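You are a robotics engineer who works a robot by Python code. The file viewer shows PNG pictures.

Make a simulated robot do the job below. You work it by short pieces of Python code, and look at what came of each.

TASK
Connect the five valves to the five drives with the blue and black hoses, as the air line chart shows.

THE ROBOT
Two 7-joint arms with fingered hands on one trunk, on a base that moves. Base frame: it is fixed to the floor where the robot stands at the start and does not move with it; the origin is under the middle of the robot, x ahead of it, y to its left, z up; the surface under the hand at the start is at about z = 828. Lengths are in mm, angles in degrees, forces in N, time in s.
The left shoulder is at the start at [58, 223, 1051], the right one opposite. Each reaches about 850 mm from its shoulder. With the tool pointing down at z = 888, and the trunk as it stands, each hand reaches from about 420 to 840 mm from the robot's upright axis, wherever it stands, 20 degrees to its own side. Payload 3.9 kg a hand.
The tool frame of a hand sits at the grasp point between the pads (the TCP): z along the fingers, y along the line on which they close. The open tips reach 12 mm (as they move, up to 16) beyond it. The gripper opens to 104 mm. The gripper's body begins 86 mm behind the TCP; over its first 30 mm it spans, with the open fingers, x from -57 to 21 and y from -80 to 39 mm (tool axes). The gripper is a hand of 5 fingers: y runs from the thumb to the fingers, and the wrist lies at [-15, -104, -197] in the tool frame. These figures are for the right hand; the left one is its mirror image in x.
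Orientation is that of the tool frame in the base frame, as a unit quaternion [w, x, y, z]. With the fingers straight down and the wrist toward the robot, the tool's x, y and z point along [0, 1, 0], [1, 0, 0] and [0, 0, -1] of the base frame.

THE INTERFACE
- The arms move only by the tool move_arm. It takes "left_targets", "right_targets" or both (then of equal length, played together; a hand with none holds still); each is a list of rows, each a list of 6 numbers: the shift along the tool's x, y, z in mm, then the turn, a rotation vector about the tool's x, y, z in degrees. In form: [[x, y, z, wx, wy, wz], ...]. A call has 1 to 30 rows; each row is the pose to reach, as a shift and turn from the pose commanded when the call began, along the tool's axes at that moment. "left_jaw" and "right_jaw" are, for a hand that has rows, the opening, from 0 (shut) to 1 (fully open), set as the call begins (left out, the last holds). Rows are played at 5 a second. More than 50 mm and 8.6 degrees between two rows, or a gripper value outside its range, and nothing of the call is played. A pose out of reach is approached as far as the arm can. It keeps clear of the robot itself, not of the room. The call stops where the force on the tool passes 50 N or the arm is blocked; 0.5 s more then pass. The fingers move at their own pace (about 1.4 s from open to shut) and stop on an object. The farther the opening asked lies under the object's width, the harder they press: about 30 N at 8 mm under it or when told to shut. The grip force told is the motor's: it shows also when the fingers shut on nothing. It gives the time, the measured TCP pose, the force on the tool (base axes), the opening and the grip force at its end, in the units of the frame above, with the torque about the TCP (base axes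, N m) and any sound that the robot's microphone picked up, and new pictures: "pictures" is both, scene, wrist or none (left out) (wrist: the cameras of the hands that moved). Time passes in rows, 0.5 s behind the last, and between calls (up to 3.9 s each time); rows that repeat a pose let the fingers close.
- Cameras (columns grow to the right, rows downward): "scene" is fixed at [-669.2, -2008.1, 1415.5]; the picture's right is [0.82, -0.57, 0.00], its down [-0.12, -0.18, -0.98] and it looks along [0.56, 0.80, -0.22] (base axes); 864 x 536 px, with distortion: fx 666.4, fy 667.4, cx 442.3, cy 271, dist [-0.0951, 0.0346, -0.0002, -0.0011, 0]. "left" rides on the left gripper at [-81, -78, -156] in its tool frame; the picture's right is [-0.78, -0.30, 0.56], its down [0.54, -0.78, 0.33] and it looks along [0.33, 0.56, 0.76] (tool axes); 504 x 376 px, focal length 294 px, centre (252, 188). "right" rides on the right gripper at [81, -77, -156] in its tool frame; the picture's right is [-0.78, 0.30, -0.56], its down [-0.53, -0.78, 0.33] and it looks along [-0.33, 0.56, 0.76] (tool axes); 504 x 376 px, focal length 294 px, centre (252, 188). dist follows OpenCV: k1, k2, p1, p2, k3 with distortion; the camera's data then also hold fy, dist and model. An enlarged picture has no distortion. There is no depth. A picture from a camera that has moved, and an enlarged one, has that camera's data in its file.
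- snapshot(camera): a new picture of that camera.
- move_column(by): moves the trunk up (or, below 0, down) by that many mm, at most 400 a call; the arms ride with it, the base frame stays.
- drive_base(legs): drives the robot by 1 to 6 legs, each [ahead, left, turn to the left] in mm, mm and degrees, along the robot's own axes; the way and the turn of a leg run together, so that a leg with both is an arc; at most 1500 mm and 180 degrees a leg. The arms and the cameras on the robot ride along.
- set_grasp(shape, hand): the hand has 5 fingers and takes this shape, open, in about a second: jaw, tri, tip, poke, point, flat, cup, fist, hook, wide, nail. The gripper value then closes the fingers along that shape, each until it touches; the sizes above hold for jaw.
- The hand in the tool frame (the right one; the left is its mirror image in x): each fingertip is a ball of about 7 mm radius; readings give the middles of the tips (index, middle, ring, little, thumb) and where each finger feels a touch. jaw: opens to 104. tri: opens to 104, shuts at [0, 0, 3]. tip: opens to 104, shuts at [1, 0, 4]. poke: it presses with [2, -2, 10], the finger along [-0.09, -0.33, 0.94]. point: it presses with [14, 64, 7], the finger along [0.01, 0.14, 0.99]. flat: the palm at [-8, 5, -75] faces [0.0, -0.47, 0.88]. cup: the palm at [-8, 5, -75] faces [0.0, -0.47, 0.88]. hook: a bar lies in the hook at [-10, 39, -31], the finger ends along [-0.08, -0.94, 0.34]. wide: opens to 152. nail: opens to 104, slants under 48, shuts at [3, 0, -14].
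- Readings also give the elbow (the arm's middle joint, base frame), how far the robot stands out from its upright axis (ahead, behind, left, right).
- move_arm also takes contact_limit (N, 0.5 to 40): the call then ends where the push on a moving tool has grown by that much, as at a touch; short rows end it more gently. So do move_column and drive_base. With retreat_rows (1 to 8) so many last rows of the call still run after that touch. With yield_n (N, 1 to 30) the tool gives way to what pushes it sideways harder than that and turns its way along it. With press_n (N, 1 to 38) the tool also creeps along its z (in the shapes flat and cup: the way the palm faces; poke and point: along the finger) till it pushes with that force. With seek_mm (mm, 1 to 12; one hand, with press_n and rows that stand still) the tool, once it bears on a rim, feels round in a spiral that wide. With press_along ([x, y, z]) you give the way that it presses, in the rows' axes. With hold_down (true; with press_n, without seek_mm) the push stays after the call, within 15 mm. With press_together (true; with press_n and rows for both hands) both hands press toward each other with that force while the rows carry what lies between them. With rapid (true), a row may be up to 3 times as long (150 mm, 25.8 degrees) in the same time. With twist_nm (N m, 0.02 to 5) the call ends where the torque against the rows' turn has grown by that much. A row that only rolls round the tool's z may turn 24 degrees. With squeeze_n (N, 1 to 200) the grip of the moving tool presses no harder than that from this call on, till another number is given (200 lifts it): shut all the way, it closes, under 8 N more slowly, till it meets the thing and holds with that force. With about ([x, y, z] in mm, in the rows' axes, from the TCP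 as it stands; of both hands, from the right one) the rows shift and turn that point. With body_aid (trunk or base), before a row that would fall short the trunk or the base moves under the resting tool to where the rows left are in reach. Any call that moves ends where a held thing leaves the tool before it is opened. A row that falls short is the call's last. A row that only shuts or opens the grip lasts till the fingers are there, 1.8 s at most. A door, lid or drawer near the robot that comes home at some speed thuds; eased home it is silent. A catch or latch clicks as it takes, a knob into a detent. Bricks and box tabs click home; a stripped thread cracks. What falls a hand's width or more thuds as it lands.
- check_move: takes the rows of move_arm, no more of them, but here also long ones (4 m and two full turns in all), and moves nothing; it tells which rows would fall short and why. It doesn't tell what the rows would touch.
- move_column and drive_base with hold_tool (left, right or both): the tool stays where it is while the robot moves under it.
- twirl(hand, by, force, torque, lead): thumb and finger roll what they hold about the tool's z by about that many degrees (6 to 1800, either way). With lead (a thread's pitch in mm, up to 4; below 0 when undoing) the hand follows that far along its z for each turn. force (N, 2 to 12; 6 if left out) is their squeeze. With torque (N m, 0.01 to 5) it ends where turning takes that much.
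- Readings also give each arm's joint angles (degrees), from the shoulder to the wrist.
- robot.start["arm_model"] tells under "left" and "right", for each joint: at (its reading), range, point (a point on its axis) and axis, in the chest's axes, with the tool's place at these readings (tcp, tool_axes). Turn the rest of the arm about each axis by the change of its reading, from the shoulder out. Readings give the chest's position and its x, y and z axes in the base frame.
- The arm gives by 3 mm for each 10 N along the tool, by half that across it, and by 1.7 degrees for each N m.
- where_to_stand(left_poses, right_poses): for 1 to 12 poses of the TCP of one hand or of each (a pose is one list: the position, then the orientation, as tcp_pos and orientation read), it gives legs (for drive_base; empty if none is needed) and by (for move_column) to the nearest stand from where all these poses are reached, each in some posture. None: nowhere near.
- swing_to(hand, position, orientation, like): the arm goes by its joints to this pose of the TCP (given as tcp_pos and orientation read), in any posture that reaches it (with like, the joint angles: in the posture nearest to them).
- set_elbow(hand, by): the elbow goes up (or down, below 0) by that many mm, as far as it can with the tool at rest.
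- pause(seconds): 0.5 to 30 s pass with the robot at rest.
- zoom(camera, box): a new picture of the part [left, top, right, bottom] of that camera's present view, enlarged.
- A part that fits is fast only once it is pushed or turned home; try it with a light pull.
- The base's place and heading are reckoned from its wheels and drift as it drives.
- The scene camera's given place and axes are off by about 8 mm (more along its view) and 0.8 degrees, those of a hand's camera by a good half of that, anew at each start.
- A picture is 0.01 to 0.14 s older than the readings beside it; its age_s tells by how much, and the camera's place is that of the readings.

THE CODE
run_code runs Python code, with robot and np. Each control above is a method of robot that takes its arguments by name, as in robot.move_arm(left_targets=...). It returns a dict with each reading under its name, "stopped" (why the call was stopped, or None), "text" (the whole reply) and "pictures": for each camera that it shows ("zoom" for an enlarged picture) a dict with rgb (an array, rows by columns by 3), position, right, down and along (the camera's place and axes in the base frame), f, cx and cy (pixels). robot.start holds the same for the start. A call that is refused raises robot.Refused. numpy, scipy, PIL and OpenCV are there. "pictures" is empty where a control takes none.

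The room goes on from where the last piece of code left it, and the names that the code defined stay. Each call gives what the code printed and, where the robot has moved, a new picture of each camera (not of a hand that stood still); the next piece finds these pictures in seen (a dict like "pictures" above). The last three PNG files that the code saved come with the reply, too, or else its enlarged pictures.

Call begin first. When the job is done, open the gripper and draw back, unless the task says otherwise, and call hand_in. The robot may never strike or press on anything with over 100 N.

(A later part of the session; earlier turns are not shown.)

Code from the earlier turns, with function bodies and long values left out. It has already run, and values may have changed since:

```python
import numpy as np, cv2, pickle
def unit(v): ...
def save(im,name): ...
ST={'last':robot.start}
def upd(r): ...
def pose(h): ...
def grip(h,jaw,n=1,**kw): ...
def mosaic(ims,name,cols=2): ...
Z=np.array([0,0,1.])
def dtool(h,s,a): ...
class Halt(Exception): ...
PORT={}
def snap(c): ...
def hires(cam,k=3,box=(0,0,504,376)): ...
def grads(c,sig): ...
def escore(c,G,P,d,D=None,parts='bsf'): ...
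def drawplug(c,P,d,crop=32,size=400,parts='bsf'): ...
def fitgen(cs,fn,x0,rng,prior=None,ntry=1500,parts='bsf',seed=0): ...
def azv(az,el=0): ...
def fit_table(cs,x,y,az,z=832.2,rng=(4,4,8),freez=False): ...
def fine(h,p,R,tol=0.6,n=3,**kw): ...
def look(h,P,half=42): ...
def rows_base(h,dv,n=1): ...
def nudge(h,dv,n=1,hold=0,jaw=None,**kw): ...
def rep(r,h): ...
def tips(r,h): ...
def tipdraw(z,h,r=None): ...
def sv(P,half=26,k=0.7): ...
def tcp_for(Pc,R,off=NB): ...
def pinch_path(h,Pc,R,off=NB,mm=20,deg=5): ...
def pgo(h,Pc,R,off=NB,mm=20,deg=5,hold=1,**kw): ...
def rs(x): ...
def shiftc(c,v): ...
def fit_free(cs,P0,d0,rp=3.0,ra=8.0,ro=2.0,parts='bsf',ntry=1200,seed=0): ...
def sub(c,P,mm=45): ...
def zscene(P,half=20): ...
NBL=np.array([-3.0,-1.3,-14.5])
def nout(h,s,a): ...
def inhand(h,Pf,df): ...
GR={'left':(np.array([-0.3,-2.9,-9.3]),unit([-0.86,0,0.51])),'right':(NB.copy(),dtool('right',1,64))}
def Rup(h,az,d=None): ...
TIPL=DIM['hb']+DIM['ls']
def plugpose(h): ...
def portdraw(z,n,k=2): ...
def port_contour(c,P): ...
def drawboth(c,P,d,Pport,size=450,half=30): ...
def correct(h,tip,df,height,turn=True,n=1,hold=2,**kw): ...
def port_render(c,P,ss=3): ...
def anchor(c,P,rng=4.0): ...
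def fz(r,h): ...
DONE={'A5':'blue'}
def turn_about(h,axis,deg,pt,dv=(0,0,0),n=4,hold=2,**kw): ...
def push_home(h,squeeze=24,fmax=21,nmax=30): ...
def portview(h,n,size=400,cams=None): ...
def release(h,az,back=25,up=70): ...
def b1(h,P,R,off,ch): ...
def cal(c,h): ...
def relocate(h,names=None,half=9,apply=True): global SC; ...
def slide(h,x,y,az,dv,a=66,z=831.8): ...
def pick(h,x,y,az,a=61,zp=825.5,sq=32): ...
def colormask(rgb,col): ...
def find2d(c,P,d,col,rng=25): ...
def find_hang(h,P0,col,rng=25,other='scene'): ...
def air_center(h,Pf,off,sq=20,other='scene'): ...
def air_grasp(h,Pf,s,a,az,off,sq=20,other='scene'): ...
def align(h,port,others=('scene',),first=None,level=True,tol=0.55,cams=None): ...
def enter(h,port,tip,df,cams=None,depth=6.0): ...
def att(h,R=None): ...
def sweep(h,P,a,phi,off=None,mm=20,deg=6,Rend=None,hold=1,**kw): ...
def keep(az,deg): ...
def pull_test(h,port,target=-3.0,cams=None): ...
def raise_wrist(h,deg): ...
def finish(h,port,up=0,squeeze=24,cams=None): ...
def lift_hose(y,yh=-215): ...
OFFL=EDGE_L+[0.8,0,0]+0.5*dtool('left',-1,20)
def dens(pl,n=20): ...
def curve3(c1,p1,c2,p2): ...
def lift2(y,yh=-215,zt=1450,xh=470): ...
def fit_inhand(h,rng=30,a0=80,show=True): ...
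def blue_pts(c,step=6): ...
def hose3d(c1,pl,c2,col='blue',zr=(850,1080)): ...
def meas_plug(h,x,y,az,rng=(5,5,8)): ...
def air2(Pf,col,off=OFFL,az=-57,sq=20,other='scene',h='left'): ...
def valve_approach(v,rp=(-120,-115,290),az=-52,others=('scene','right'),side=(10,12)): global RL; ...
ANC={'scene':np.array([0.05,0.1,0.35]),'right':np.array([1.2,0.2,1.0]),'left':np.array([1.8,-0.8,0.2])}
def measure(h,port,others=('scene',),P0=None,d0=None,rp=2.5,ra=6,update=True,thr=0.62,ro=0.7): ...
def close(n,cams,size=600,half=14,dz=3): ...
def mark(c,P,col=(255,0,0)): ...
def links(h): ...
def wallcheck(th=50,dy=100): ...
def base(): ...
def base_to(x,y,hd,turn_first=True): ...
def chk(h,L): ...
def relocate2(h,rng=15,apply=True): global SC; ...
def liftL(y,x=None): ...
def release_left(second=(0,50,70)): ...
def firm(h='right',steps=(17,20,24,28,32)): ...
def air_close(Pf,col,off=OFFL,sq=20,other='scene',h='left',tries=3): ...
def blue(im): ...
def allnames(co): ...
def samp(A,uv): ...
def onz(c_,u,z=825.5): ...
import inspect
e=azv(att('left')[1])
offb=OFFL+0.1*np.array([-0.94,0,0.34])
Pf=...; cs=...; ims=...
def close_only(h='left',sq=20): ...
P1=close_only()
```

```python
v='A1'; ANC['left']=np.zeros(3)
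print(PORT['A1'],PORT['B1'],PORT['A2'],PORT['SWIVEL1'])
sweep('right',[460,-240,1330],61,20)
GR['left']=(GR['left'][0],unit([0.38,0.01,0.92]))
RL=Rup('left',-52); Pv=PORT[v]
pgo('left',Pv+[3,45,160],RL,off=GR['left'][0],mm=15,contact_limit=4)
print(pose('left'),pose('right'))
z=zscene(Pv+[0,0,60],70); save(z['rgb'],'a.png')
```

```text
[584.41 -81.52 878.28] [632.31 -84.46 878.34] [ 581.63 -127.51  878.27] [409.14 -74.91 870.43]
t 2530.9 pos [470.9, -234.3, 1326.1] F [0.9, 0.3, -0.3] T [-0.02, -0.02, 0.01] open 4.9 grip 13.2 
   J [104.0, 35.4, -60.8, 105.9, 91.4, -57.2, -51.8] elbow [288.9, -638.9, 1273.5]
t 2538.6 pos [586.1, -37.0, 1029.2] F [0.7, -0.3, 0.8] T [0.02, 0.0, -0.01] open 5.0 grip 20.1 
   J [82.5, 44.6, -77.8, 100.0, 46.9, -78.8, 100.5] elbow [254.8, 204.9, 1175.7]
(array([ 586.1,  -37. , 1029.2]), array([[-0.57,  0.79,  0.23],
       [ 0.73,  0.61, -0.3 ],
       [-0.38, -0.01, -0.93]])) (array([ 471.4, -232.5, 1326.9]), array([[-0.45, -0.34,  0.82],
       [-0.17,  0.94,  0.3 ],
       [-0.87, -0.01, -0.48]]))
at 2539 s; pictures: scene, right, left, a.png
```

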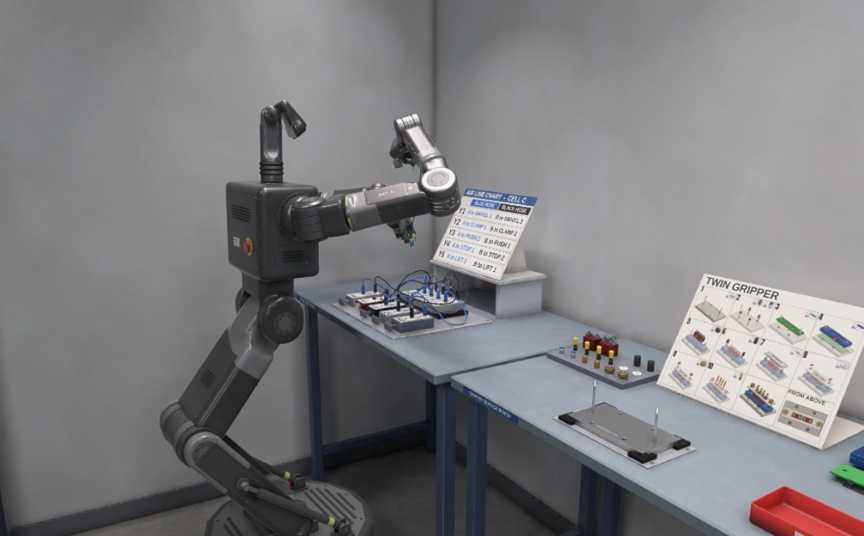

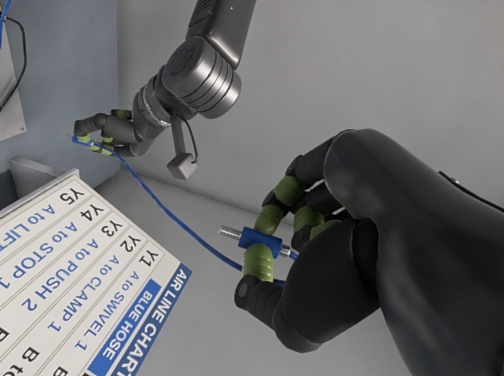

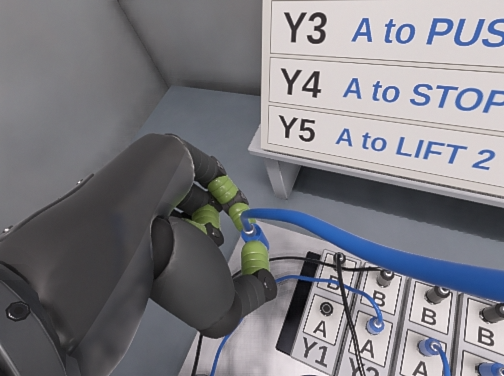

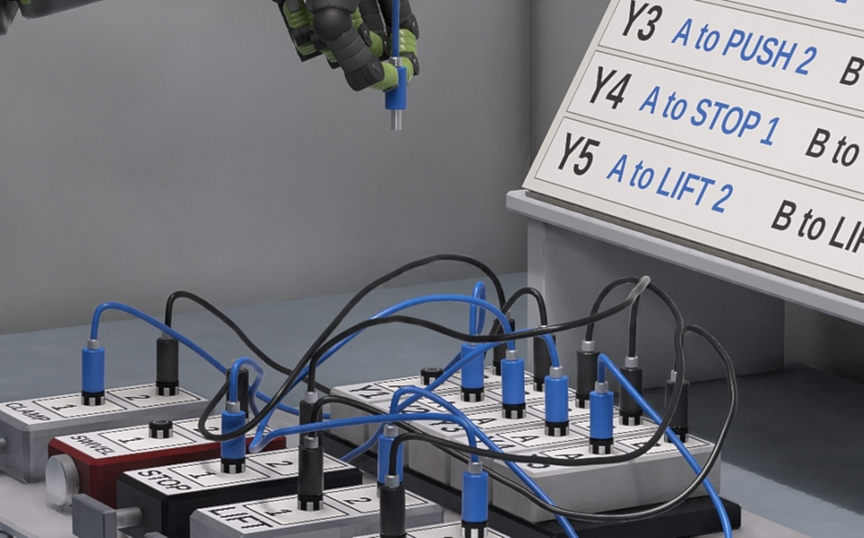

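```python
try:
    m=valve_approach(v,rp=(-120,-115,290),side=(5,20))
except Halt as e: print('HALT',e)
```

```text
t 2539.3 pos [587.9, -34.9, 1018.9] F [-0.3, -0.7, 0.0] T [-0.02, -0.03, -0.02] open 5.0 grip 19.7 
   J [81.3, 44.7, -77.8, 99.9, 46.0, -77.8, 101.5] elbow [256.2, 201.9, 1167.7]
t 2541.8 pos [477.1, -192.2, 1216.0] F [-0.1, 0.4, 0.8] T [0.02, -0.03, -0.02] open 4.6 grip 13.7 
   J [93.5, 32.4, -69.2, 116.1, 64.5, -51.2, -33.0] elbow [303.2, -620.4, 1223.6]
t 2544.8 pos [588.6, -53.3, 959.5] F [0.4, -0.8, -0.1] T [0.06, -0.01, -0.01] open 4.7 grip 19.1 
   J [76.1, 41.5, -81.9, 97.5, 39.4, -73.7, 106.3] elbow [261.2, 187.1, 1144.6]
t 2545.7 pos [479.5, -191.5, 1167.0] F [0.3, 0.2, 0.0] T [-0.01, 0.0, -0.01] open 4.6 grip 13.8 
   J [87.1, 33.6, -72.3, 118.6, 56.0, -47.8, -31.1] elbow [302.7, -624.4, 1196.3]
t 2548.4 pos [591.9, -59.4, 909.8] F [-0.5, 0.4, 0.5] T [0.04, -0.02, -0.02] open 4.8 grip 19.9 
   J [70.7, 39.5, -83.0, 94.4, 33.6, -69.6, 109.0] elbow [259.3, 182.1, 1120.6]
t 2550.0 pos [583.2, -81.8, 904.3] F [-0.05, 0.17, 0.27] T [0.02, 0.04, -0.02] open 4.8 grip 20.0 
   J [71.3, 37.0, -84.6, 95.3, 32.9, -72.1, 111.8] elbow [268.9, 168.1, 1115.7]
  meas tip [-0.4  -4.61  7.33] dir [-0.05 -0.07 -1.  ] off -0.49 [0.15, 0.21, 0.37] anch [(0.29, array([0., 0., 0.])), (0.78, array([0. , 0.2, 0.7])), (0.84, array([-0.9,  1.4,  0.3]))] | tool [-5.3  -0.06 -4.5 ] a=20.5
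at 2550 s; pictures: scene, right, left, b.png, a.png
```

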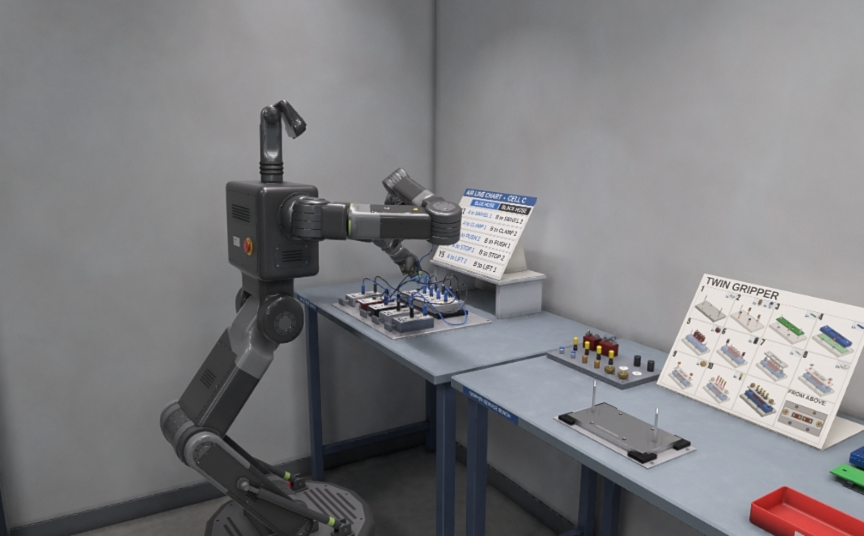

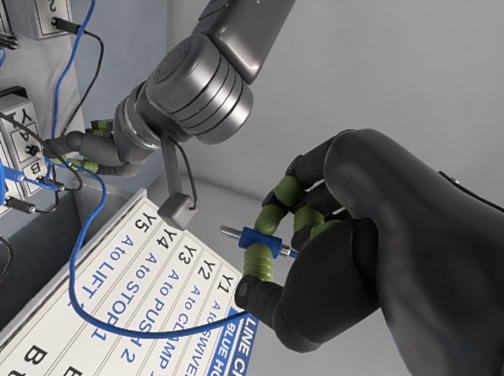

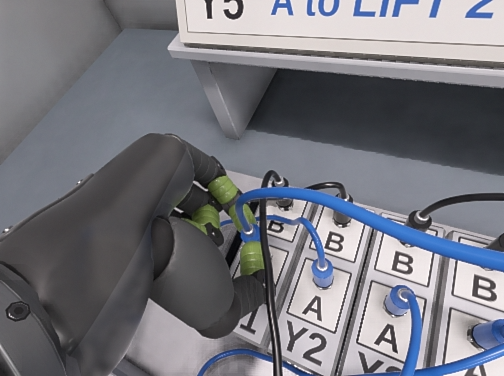

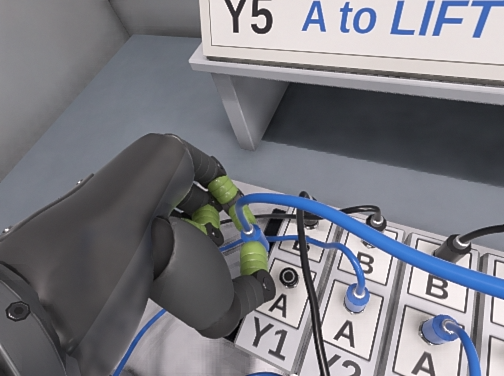

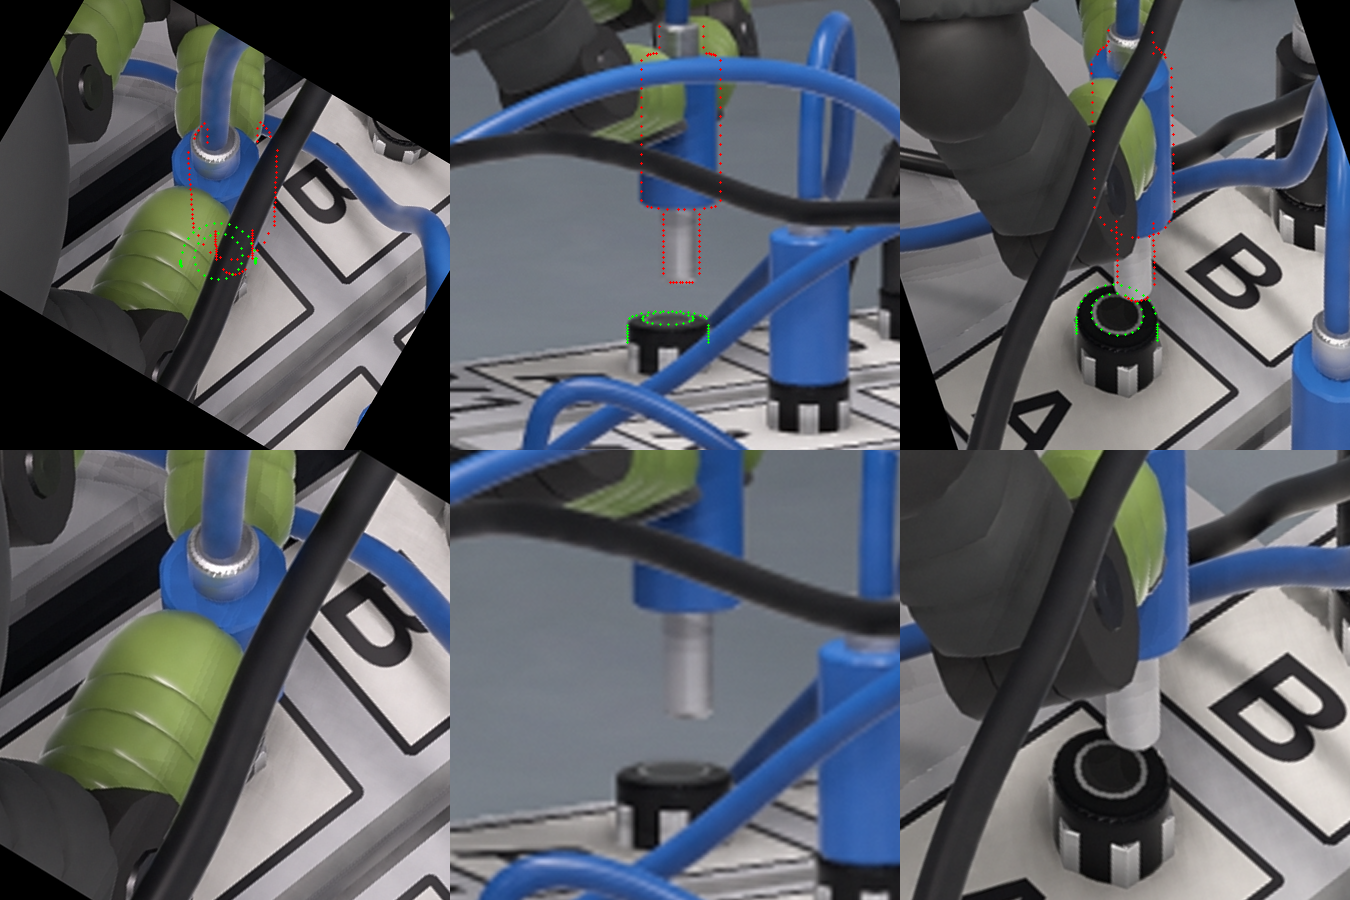

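```python
tip,df=m[0],m[1]
correct('left',tip,unit(df*np.array([.6,.6,1])),3.0,turn=True,n=2,contact_limit=4)
m=measure('left',v,others=('scene','right'),rp=2.5,ra=6); mosaic(m[2],'b.png',3)
close(v,('left','scene','right'),size=560)
print(snap('right')['position'])
```

```text
meas tip [ 0.97 -0.34  3.02] dir [ 0.02  0.   -1.  ] off -1.59 [0.15, 0.32, 0.35] anch [(0.38, array([0., 0., 0.])), (0.79, array([0. , 0.2, 0.8])), (0.85, array([-0.8,  1.4,  0.4]))] | tool [-6.4  -1.04 -5.77] a=20.8
[ 333.11 -310.2  1170.16]
at 2551 s; pictures: scene, left, b.png
```

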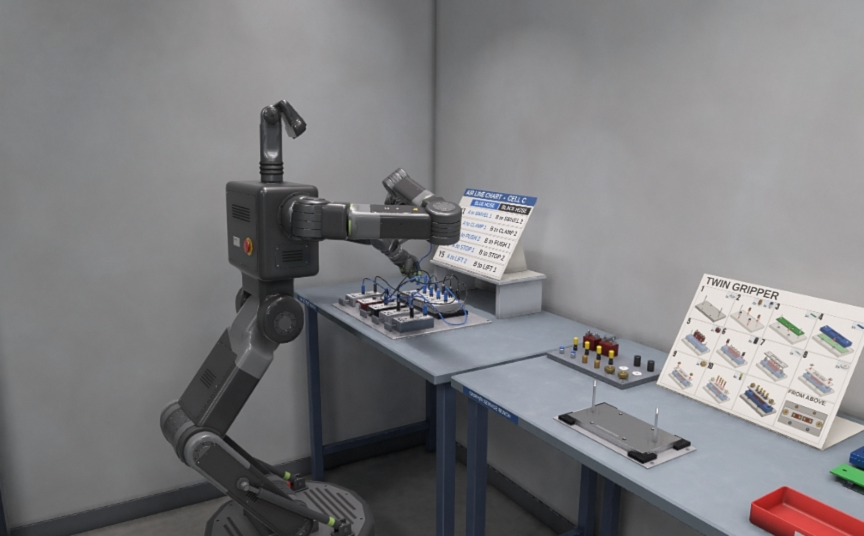

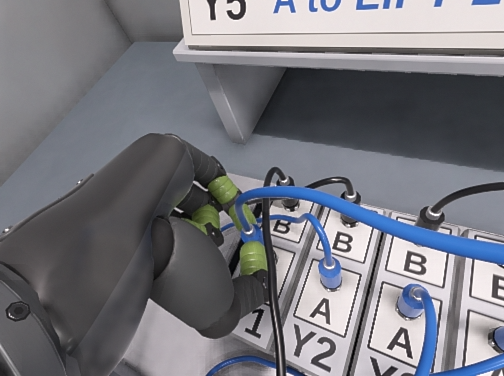

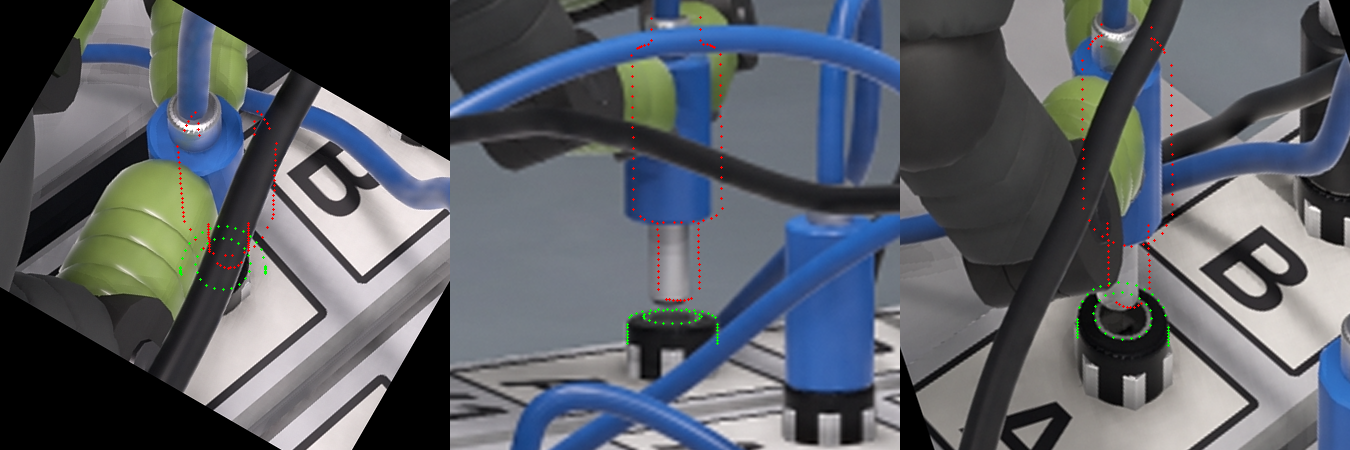

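```python
x=close(v,('left','scene','right'),size=560)
print(type(x))
if isinstance(x,list): mosaic(x,'a.png',3)
for k in ('left','right'):
    c=snap(k); d=unit(PORT[v]-c['position']); print(k,c['position'],d)
```

```text
<class 'list'>
left [ 527.11 -144.86 1075.62] [ 0.27  0.29 -0.92]
right [ 333.11 -310.2  1170.16] [ 0.56  0.51 -0.65]
at 2551 s; pictures: a.png
```

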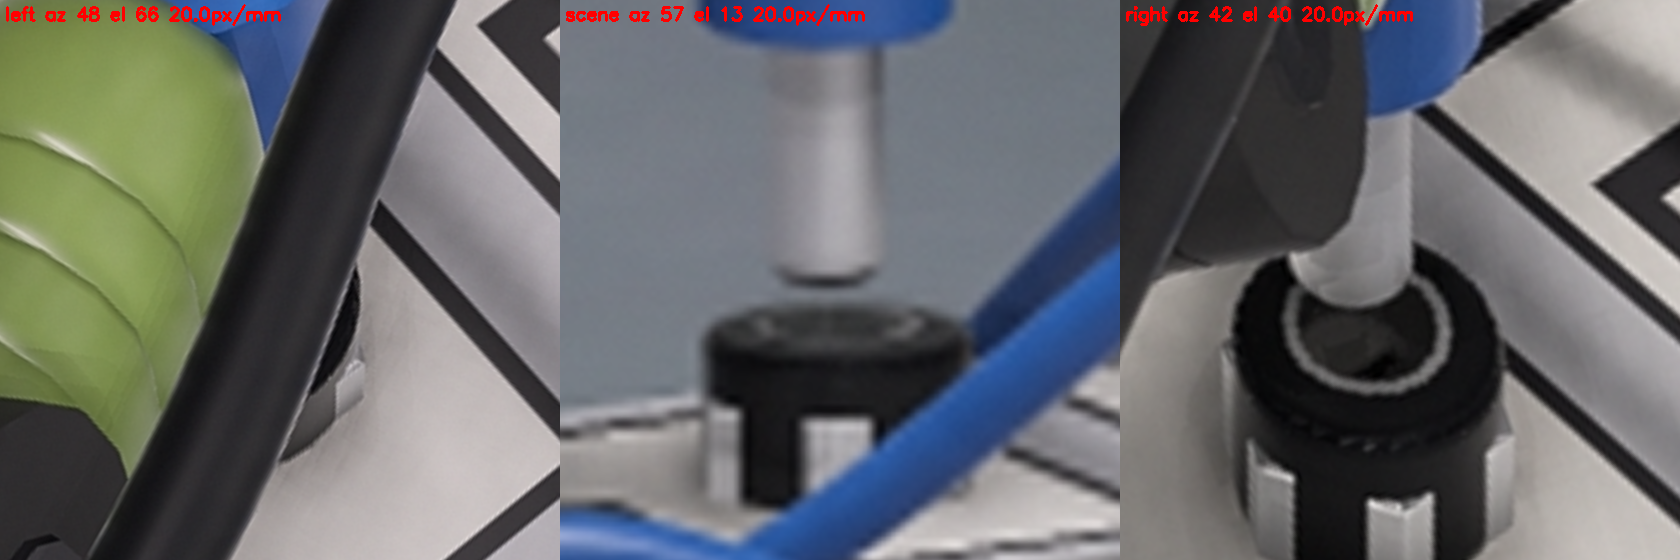

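```python
p_,R=pose('left'); print(att('left'), R@unit([0.37,0,0.93]))
df=R@unit([0.365,0.0,0.93])
GR['left']=(np.array([-4.0,-0.4,-6.0]),unit([0.365,0,0.93]))
r=nudge('left',[-0.3,-1.3,0],n=1,hold=3); rep(r,'left')
mosaic(close(v,('scene','right'),size=560),'a.png',2)
```

```text
(np.float64(-21.282699665908023), np.float64(127.90649002864848)) [ 0.03  0.03 -1.  ]
t 2551.9 pos [583.7, -78.4, 898.2] F [0.26, -0.13, 0.16] T [-0.03, -0.01, 0.01] open 4.8 grip 20.2
at 2553 s; pictures: scene, a.png
```

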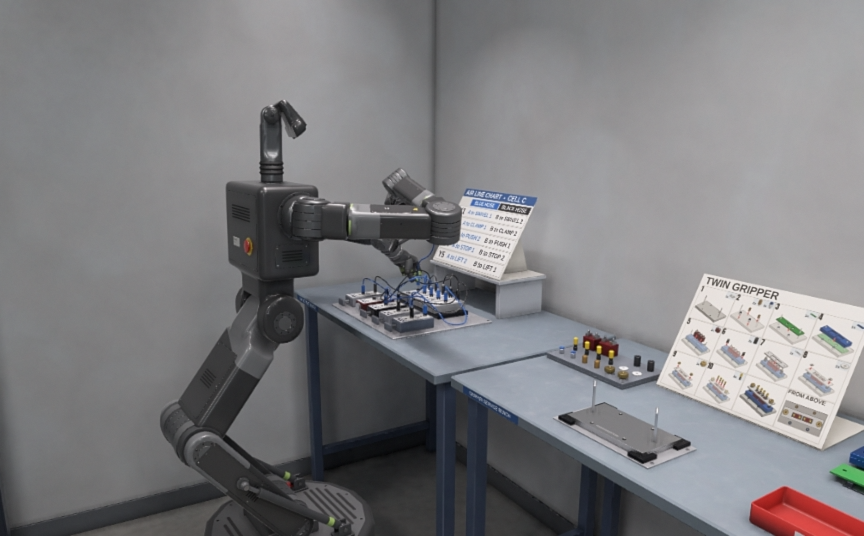

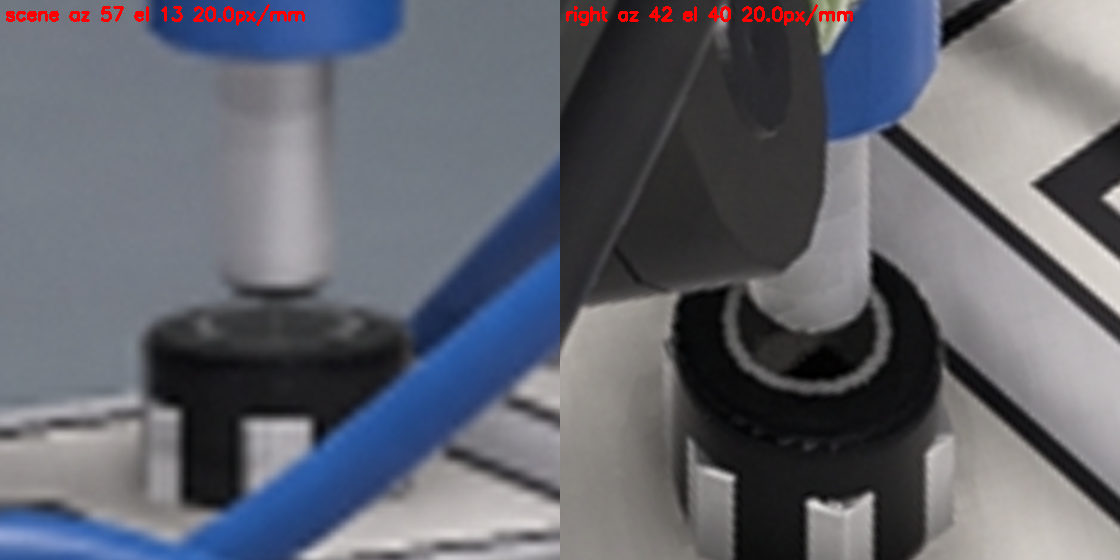

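```python
tip=np.array([0.1,0.1,2.1]); df=unit([0.015,0.015,-1])
try:
    x=enter('left',v,tip,df,cams=('scene','right')); print(x if not isinstance(x,(list,dict)) else type(x))
except Halt as e: print('HALT',e)
```

```text
enter -0.1:0.3,-0.1,0.4 | 1.9:-0.1,0.4,-0.4 | 3.9:0.6,0.4,0.4 | 5.9:-0.2,0.9,2.5
   tips [-2.7, 10.0, -12.3] [-2.8, -12.8, -15.2] touch [[-0.1, 5.6, -9.0], None, None, None, [-0.6, -7.2, -10.2]]
<class 'list'>
at 2556 s; pictures: scene, left, 4489_zoom.png, 4491_zoom.png
```

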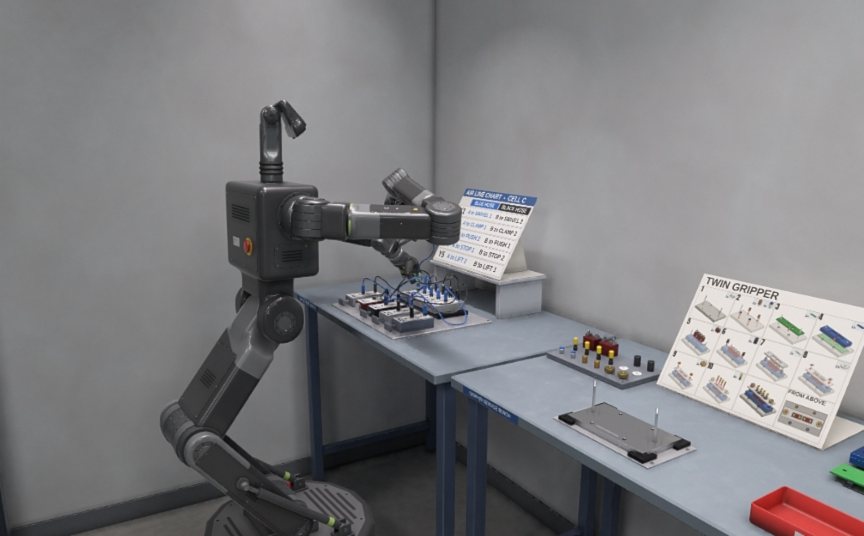

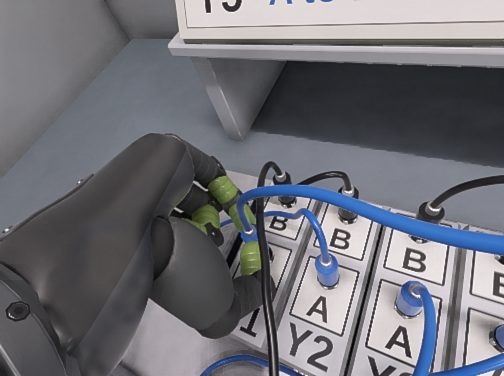

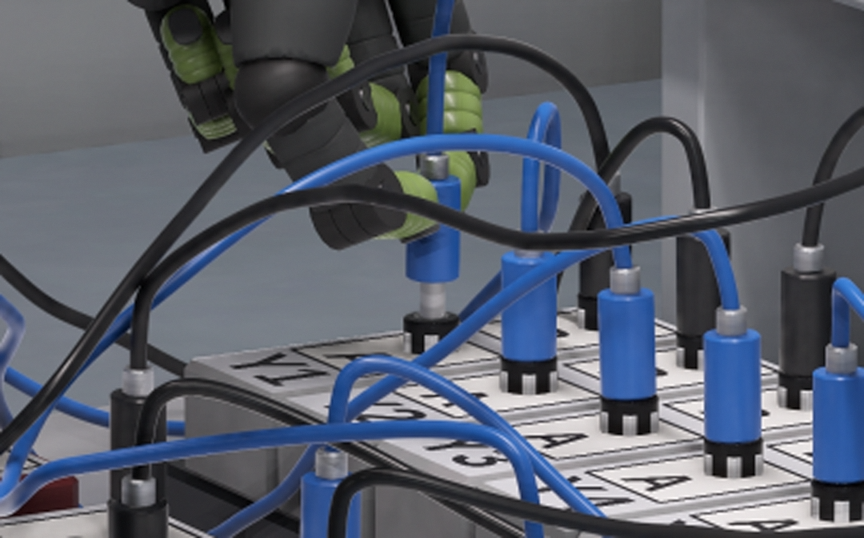

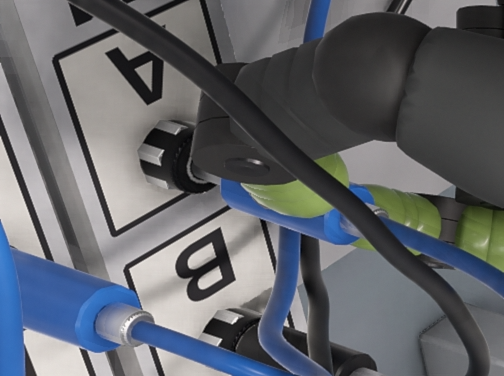

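```python
try:
    x=push_home('left',22); print(x if not isinstance(x,(list,dict)) else type(x))
except Halt as e: print('HALT',e)
mosaic(close(v,('scene','right'),size=560),'a.png',2)
```

```text
push 891.3/-1.4,0.3,4.8/5.8 | 889.3/0.4,0.7,3.3/5.9 | 889.3/0.4,0.3,5.3/5.9 | 888.0/-0.4,1.1,7.7/6.2 | 886.7/-0.6,1.2,9.6/6.3 | 888.3/-1.3,0.3,11.1/6.5 | 886.3/-0.7,0.3,12.2/6.8 | 884.4/0.3,-0.2,10.9/6.8 | 883.3/0.5,-0.0,10.5/6.6 | heard: snap | 882.9/0.0,0.5,11.3/6.5 | 882.8/0.6,0.3,13.8/6.7
   tips [-4.7, 8.3, -13.8] [-2.0, -13.3, -14.8] touch [[-2.2, 4.4, -8.8], None, None, None, [-2.2, -7.5, -8.8]]
True
at 2566 s; pictures: scene, left, a.png
```

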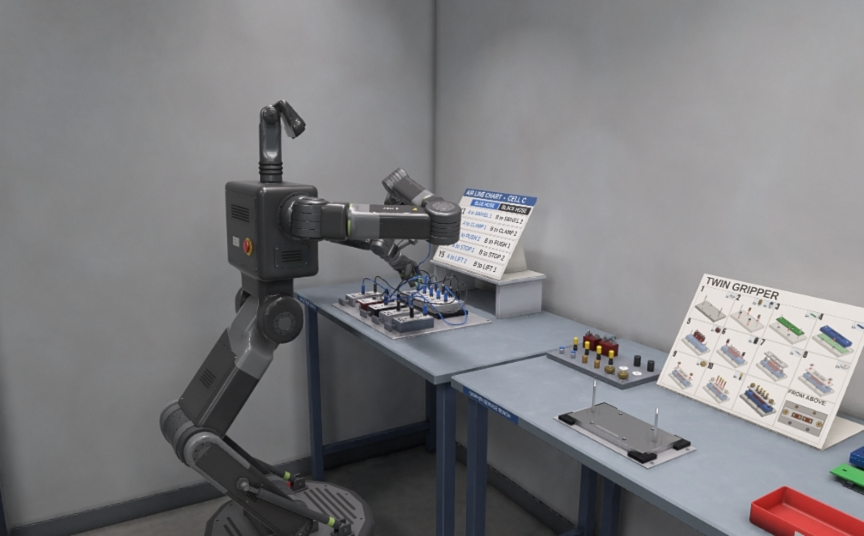

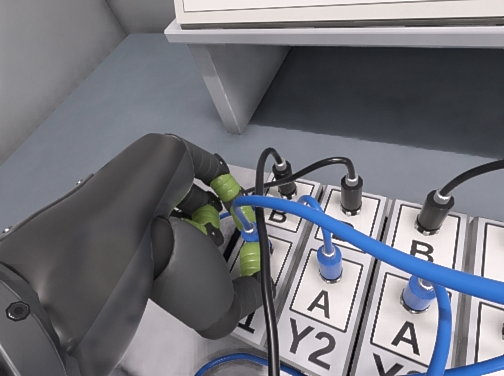

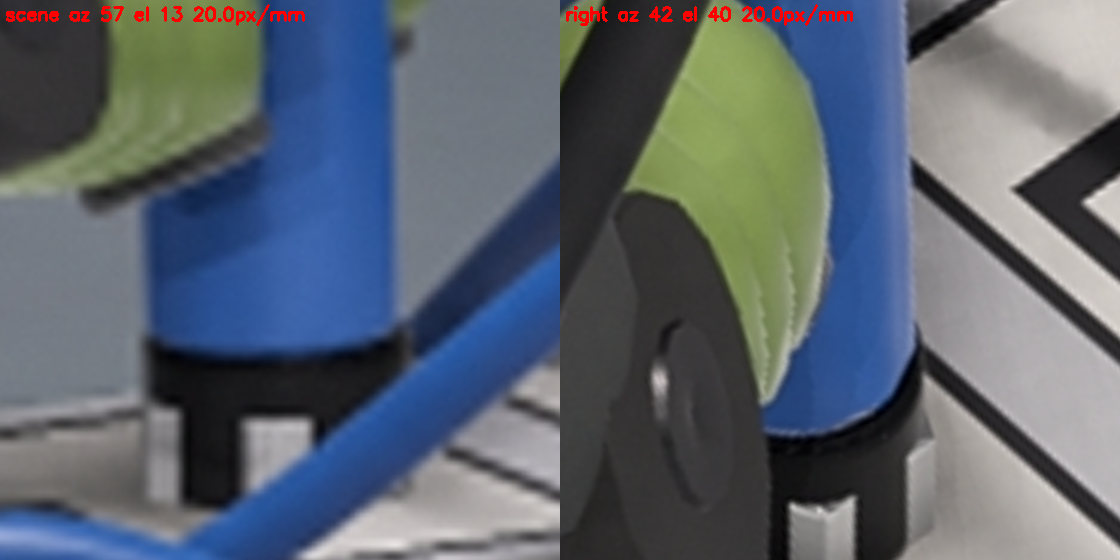

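```python
DONE[v]='blue'
try:
    release_left()
    sweep('left',[550,35,1055],0,40,off=NBL)
except Halt as e: print('HALT',e)
print(links('left') if False else '')
```

```text
t 2566.3 pos [582.4, -77.2, 883.2] F [-0.02, -1.78, 4.66] T [0.02, 0.04, 0.0] open 5.8 grip 21.4 
t 2569.8 pos [582.5, -74.1, 887.6] F [-0.1, -0.3, 0.4] T [0.01, -0.02, -0.04] open 16.7 grip 0.0 
t 2571.2 pos [581.0, -53.5, 897.4] F [0.3, 0.7, -0.2] T [0.01, 0.03, 0.0] open 16.7 grip 0.0 
t 2575.1 pos [582.1, -1.2, 966.1] F [0.4, 0.7, 0.7] T [0.05, 0.01, -0.02] open 16.7 grip 0.0 
t 2578.8 pos [553.3, 35.4, 1041.1] F [0.2, -0.1, -0.4] T [0.0, -0.03, 0.02] open 17.0 grip 0.1 
   J [86.6, 54.1, -76.4, 81.8, 101.3, -65.3, -25.7] elbow [216.6, 239.0, 1194.9]
at 2579 s; pictures: scene, left
```

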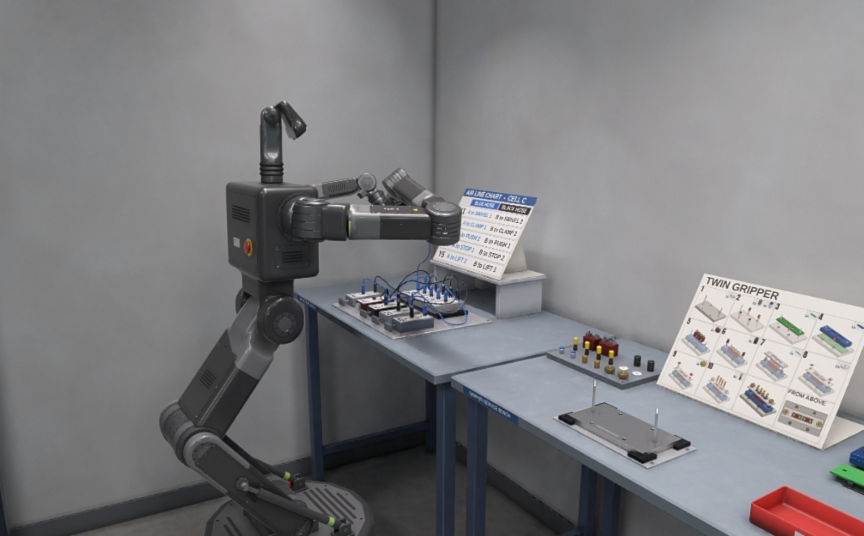

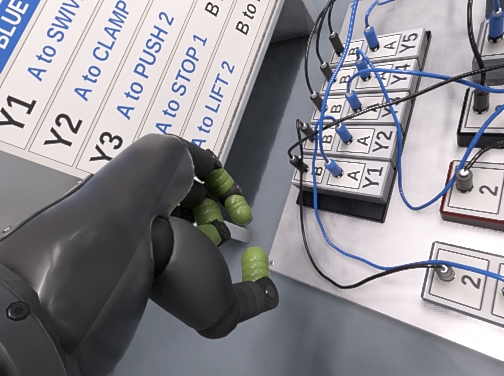

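```python
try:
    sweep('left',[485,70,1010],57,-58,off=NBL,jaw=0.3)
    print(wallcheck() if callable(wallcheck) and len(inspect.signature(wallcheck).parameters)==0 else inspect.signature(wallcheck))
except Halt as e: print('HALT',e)
p='SWIVEL1'
t,im=fit_inhand('right',a0=65); print(t)
z=look('left',PORT[p]+[0,0,20],70)
mosaic([im,z['rgb']],'a.png',2)
tips(ST['last'],'right'); rep(ST['last'],'right')
```

```text
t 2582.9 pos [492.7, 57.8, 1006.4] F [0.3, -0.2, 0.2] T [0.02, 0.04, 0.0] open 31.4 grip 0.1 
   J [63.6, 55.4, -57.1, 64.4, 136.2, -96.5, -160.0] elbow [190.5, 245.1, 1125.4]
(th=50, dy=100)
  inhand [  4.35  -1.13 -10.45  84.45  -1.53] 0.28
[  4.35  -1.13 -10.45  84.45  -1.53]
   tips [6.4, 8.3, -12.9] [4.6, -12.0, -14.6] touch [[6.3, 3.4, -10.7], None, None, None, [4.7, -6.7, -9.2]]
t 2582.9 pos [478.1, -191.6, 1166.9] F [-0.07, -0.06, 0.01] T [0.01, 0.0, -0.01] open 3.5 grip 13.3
at 2583 s; pictures: scene, left, a.png
```

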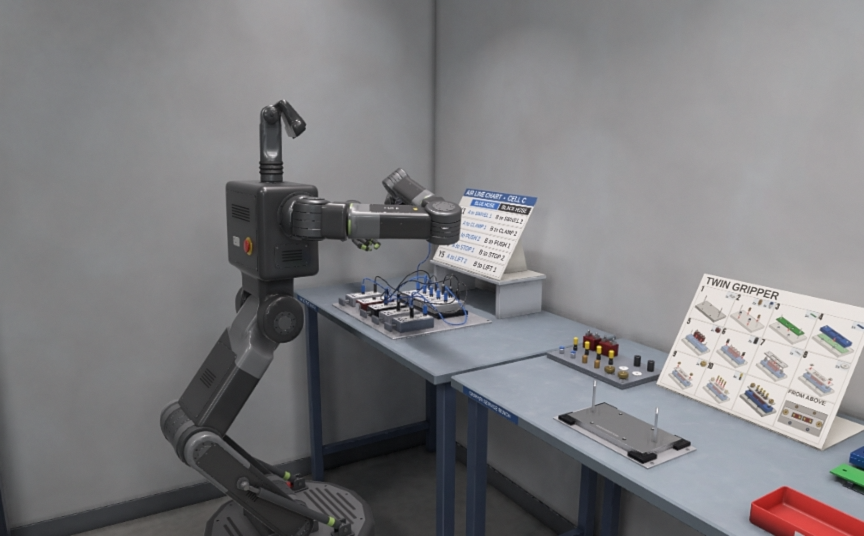

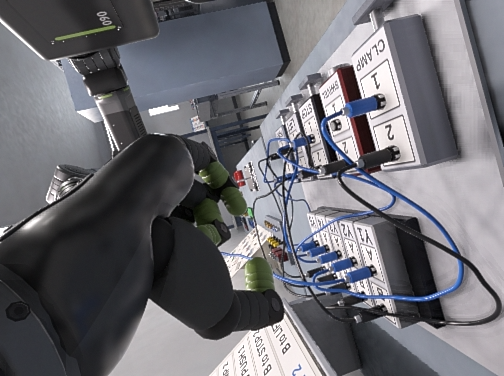

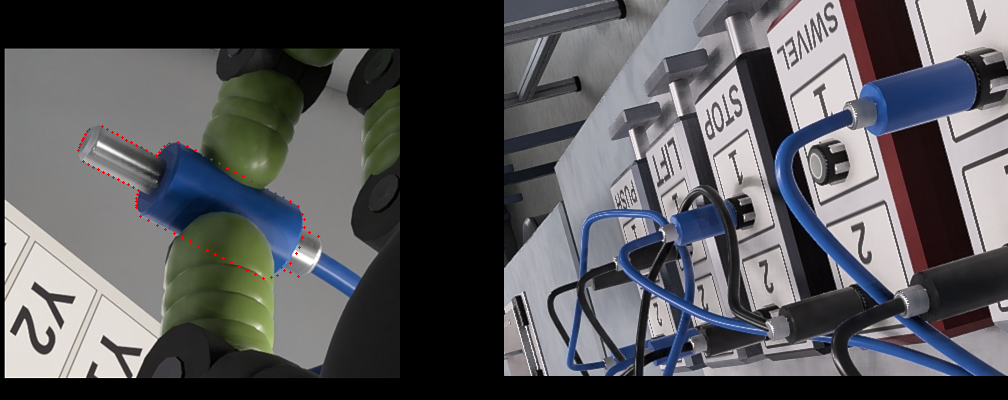

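```python
GR['right']=(np.array(t[:3]),unit(dtool('right',1,t[3])))
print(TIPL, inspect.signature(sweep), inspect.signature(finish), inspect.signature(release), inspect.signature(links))
try:
    sweep('right',[420,-120,1080],65,5,off=GR['right'][0])
    sweep('right',PORT[p]+[0,0,TIPL+85],75,-15,off=GR['right'][0],contact_limit=4)
except Halt as e: print('HALT',e)
t,im=fit_inhand('right',a0=84); print(t)
c=snap('right'); print('cam',c['position'])
z=zscene([300,-100,900],110); save(z['rgb'],'b.png'); save(im,'a.png')
```

```text
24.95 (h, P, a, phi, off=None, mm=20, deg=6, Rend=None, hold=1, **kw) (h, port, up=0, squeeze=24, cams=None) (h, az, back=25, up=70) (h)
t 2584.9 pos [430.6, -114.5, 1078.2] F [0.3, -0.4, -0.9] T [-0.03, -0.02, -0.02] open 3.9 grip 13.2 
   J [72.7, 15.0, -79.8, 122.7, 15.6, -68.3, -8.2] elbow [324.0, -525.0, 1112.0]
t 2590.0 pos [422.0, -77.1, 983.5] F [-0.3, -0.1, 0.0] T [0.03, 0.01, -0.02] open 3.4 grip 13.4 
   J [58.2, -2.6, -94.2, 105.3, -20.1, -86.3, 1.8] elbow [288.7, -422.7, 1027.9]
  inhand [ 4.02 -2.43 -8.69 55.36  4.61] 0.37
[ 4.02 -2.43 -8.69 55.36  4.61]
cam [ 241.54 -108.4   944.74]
at 2590 s; pictures: scene, right, b.png, a.png
```

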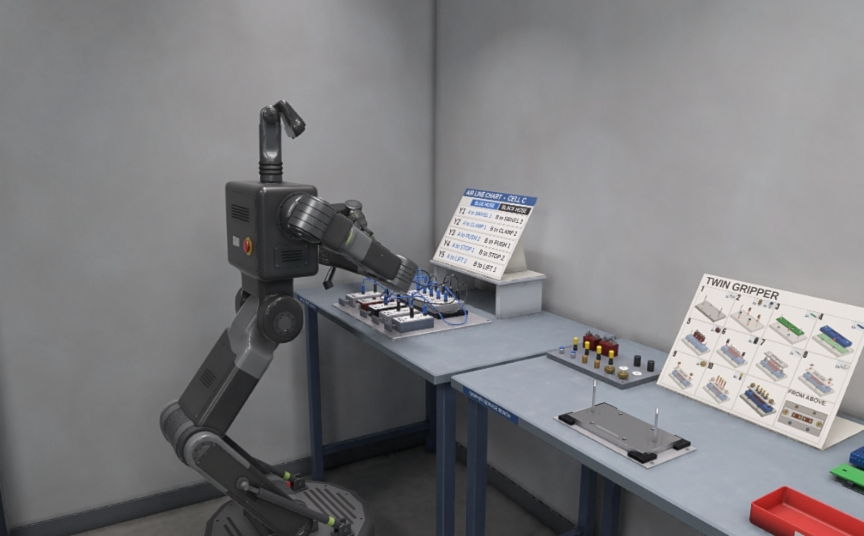

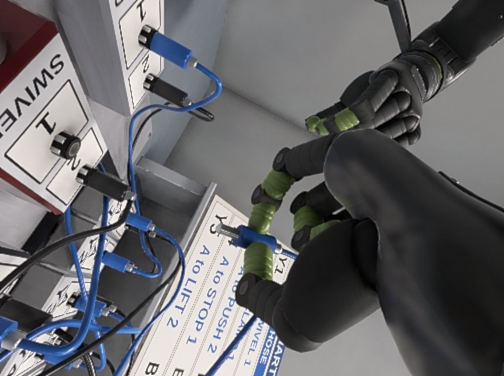

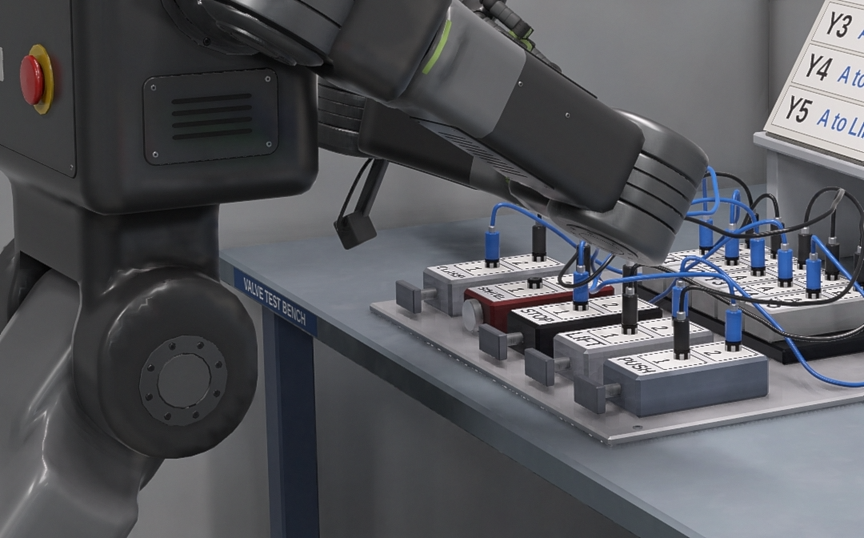

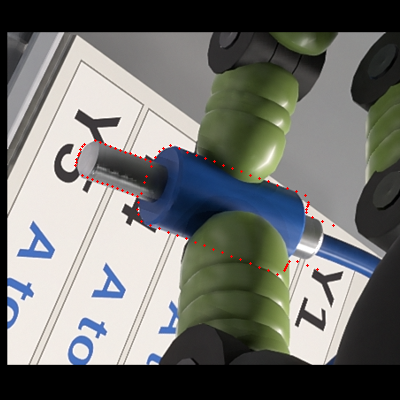

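```python
p_,R=pose('right'); P0=p_+R@np.array([4.3,-1.5,-10])
z1=look('right',P0); z2=look('left',P0)
best=None
for a_,b_ in ((65,0),(85,0),(88,-12),(75,-8)):
    d0=R@unit([np.sin(np.radians(a_)),np.tan(np.radians(b_)),np.cos(np.radians(a_))])
    P,d,o,scs,ims=fit_free([z1,z2],P0,d0,rp=4,ra=9); dt=R.T@d
    print(a_,b_,'->',R.T@(P-p_),dt,'a=%.1f'%np.degrees(np.arctan2(dt[0],dt[2])),o,scs,d)
    if best is None or sum(scs)>best[0]: best=(sum(scs),P,d,ims)
mosaic(best[3]+[z1['rgb'],z2['rgb']],'a.png',2)
tips(ST['last'],'right')
```

```text
65 0 -> [ 2.73 -0.96 -5.75] [ 0.96 -0.08  0.25] a=75.3 0.860689506937949 [0.42, 0.17] [-0.03 -0.09 -1.  ]
85 0 -> [ 4.04 -1.94 -7.87] [ 0.98 -0.18  0.04] a=87.7 0.6503634246187191 [0.46, 0.49] [-0.26 -0.13 -0.96]
88 -12 -> [ 3.83 -1.99 -7.95] [ 0.98 -0.18  0.04] a=87.9 0.874111102055354 [0.49, 0.49] [-0.26 -0.12 -0.96]
75 -8 -> [ 4.05 -1.94 -7.88] [ 0.98 -0.18  0.04] a=87.6 0.6241368388945359 [0.46, 0.49] [-0.25 -0.13 -0.96]
   tips [6.8, 9.2, -13.2] [3.6, -12.6, -15.0] touch [[7.1, 3.3, -10.4], None, None, None, [8.2, -8.2, -9.4]]
at 2590 s; pictures: a.png
```

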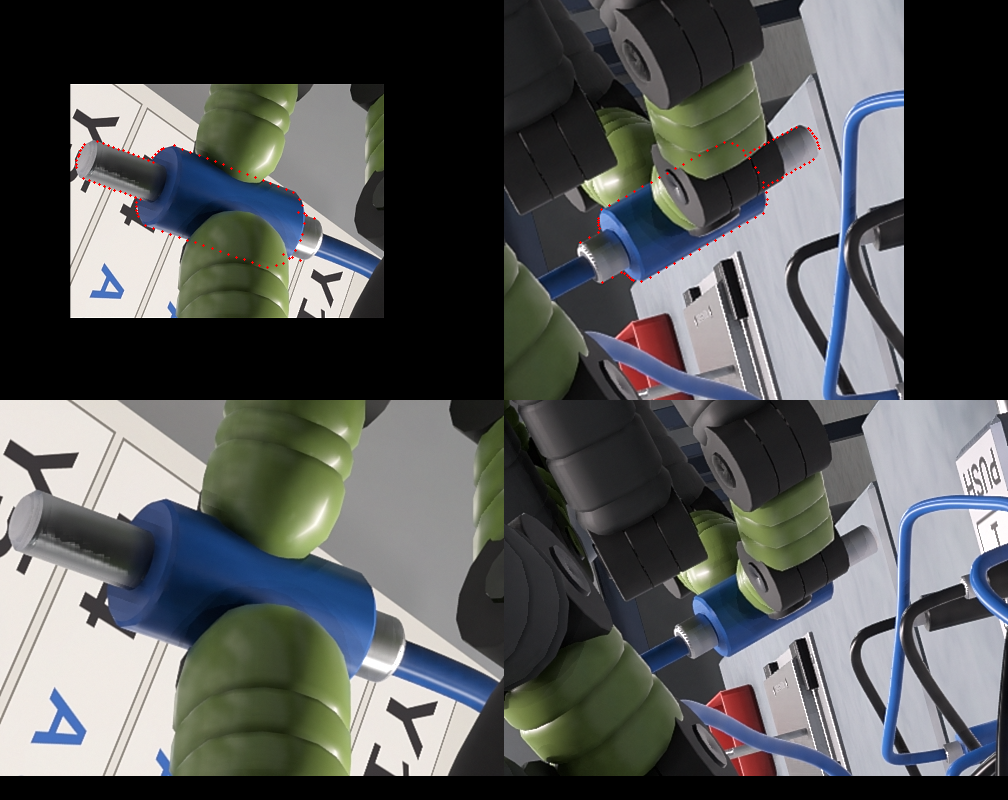

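```python
P,d=best[1],best[2]; GR['right']=(R.T@(P-p_),R.T@d)
r=robot.set_elbow(hand='right',by=50); upd(r); print(r['right_elbow'] if 'right_elbow' in r else [k for k in r if 'elbow' in k]); rep(r,'right')
tipoff=GR['right'][0]+TIPL*GR['right'][1]
try:
    sweep('right',PORT[p]+[0,0,40],76,-10,off=tipoff,contact_limit=4)
    sweep('right',PORT[p]+[0,0,10],76,-10,off=tipoff,mm=8,contact_limit=3)
except Halt as e: print('HALT',e)
m=measure('right',p,others=('left',),rp=3.5,ra=8); 
mosaic(m[2]+close(p,('right','left'),size=450),'a.png',2)
print('cam',snap('right')['position'])
z=zscene([300,-100,900],110); save(z['rgb'],'b.png')
```

```text
[318.5, -417.0, 1082.3]
t 2591.0 pos [421.9, -77.2, 983.4] F [1.0, -0.3, 0.3] T [0.03, 0.01, 0.02] open 3.0 grip 13.6 
t 2593.4 pos [422.3, -71.6, 936.8] F [-0.2, -0.1, 0.3] T [-0.01, -0.02, 0.03] open 3.2 grip 13.5 
   J [60.8, -1.1, -103.4, 101.6, -21.9, -79.8, 11.8] elbow [298.4, -438.0, 1036.9]
t 2595.0 pos [425.4, -71.5, 905.5] F [-0.4, 0.2, -0.3] T [0.03, -0.02, 0.01] open 3.6 grip 13.4 
   J [58.1, -1.2, -105.5, 97.3, -25.6, -77.3, 14.4] elbow [291.2, -434.3, 1020.4]
  meas tip [1.21 0.34 7.47] dir [-0.27 -0.07 -0.96] off -0.08 [0.34, 0.37] anch [(0.83, array([-0.2,  0.6,  0.2])), (0.7, array([-1.2,  0.6, -0.8]))] | tool [ 5.29 -2.17 -7.27] a=90.6
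cam [ 247.58 -118.35  863.44]
at 2595 s; pictures: scene, right, a.png, b.png
```

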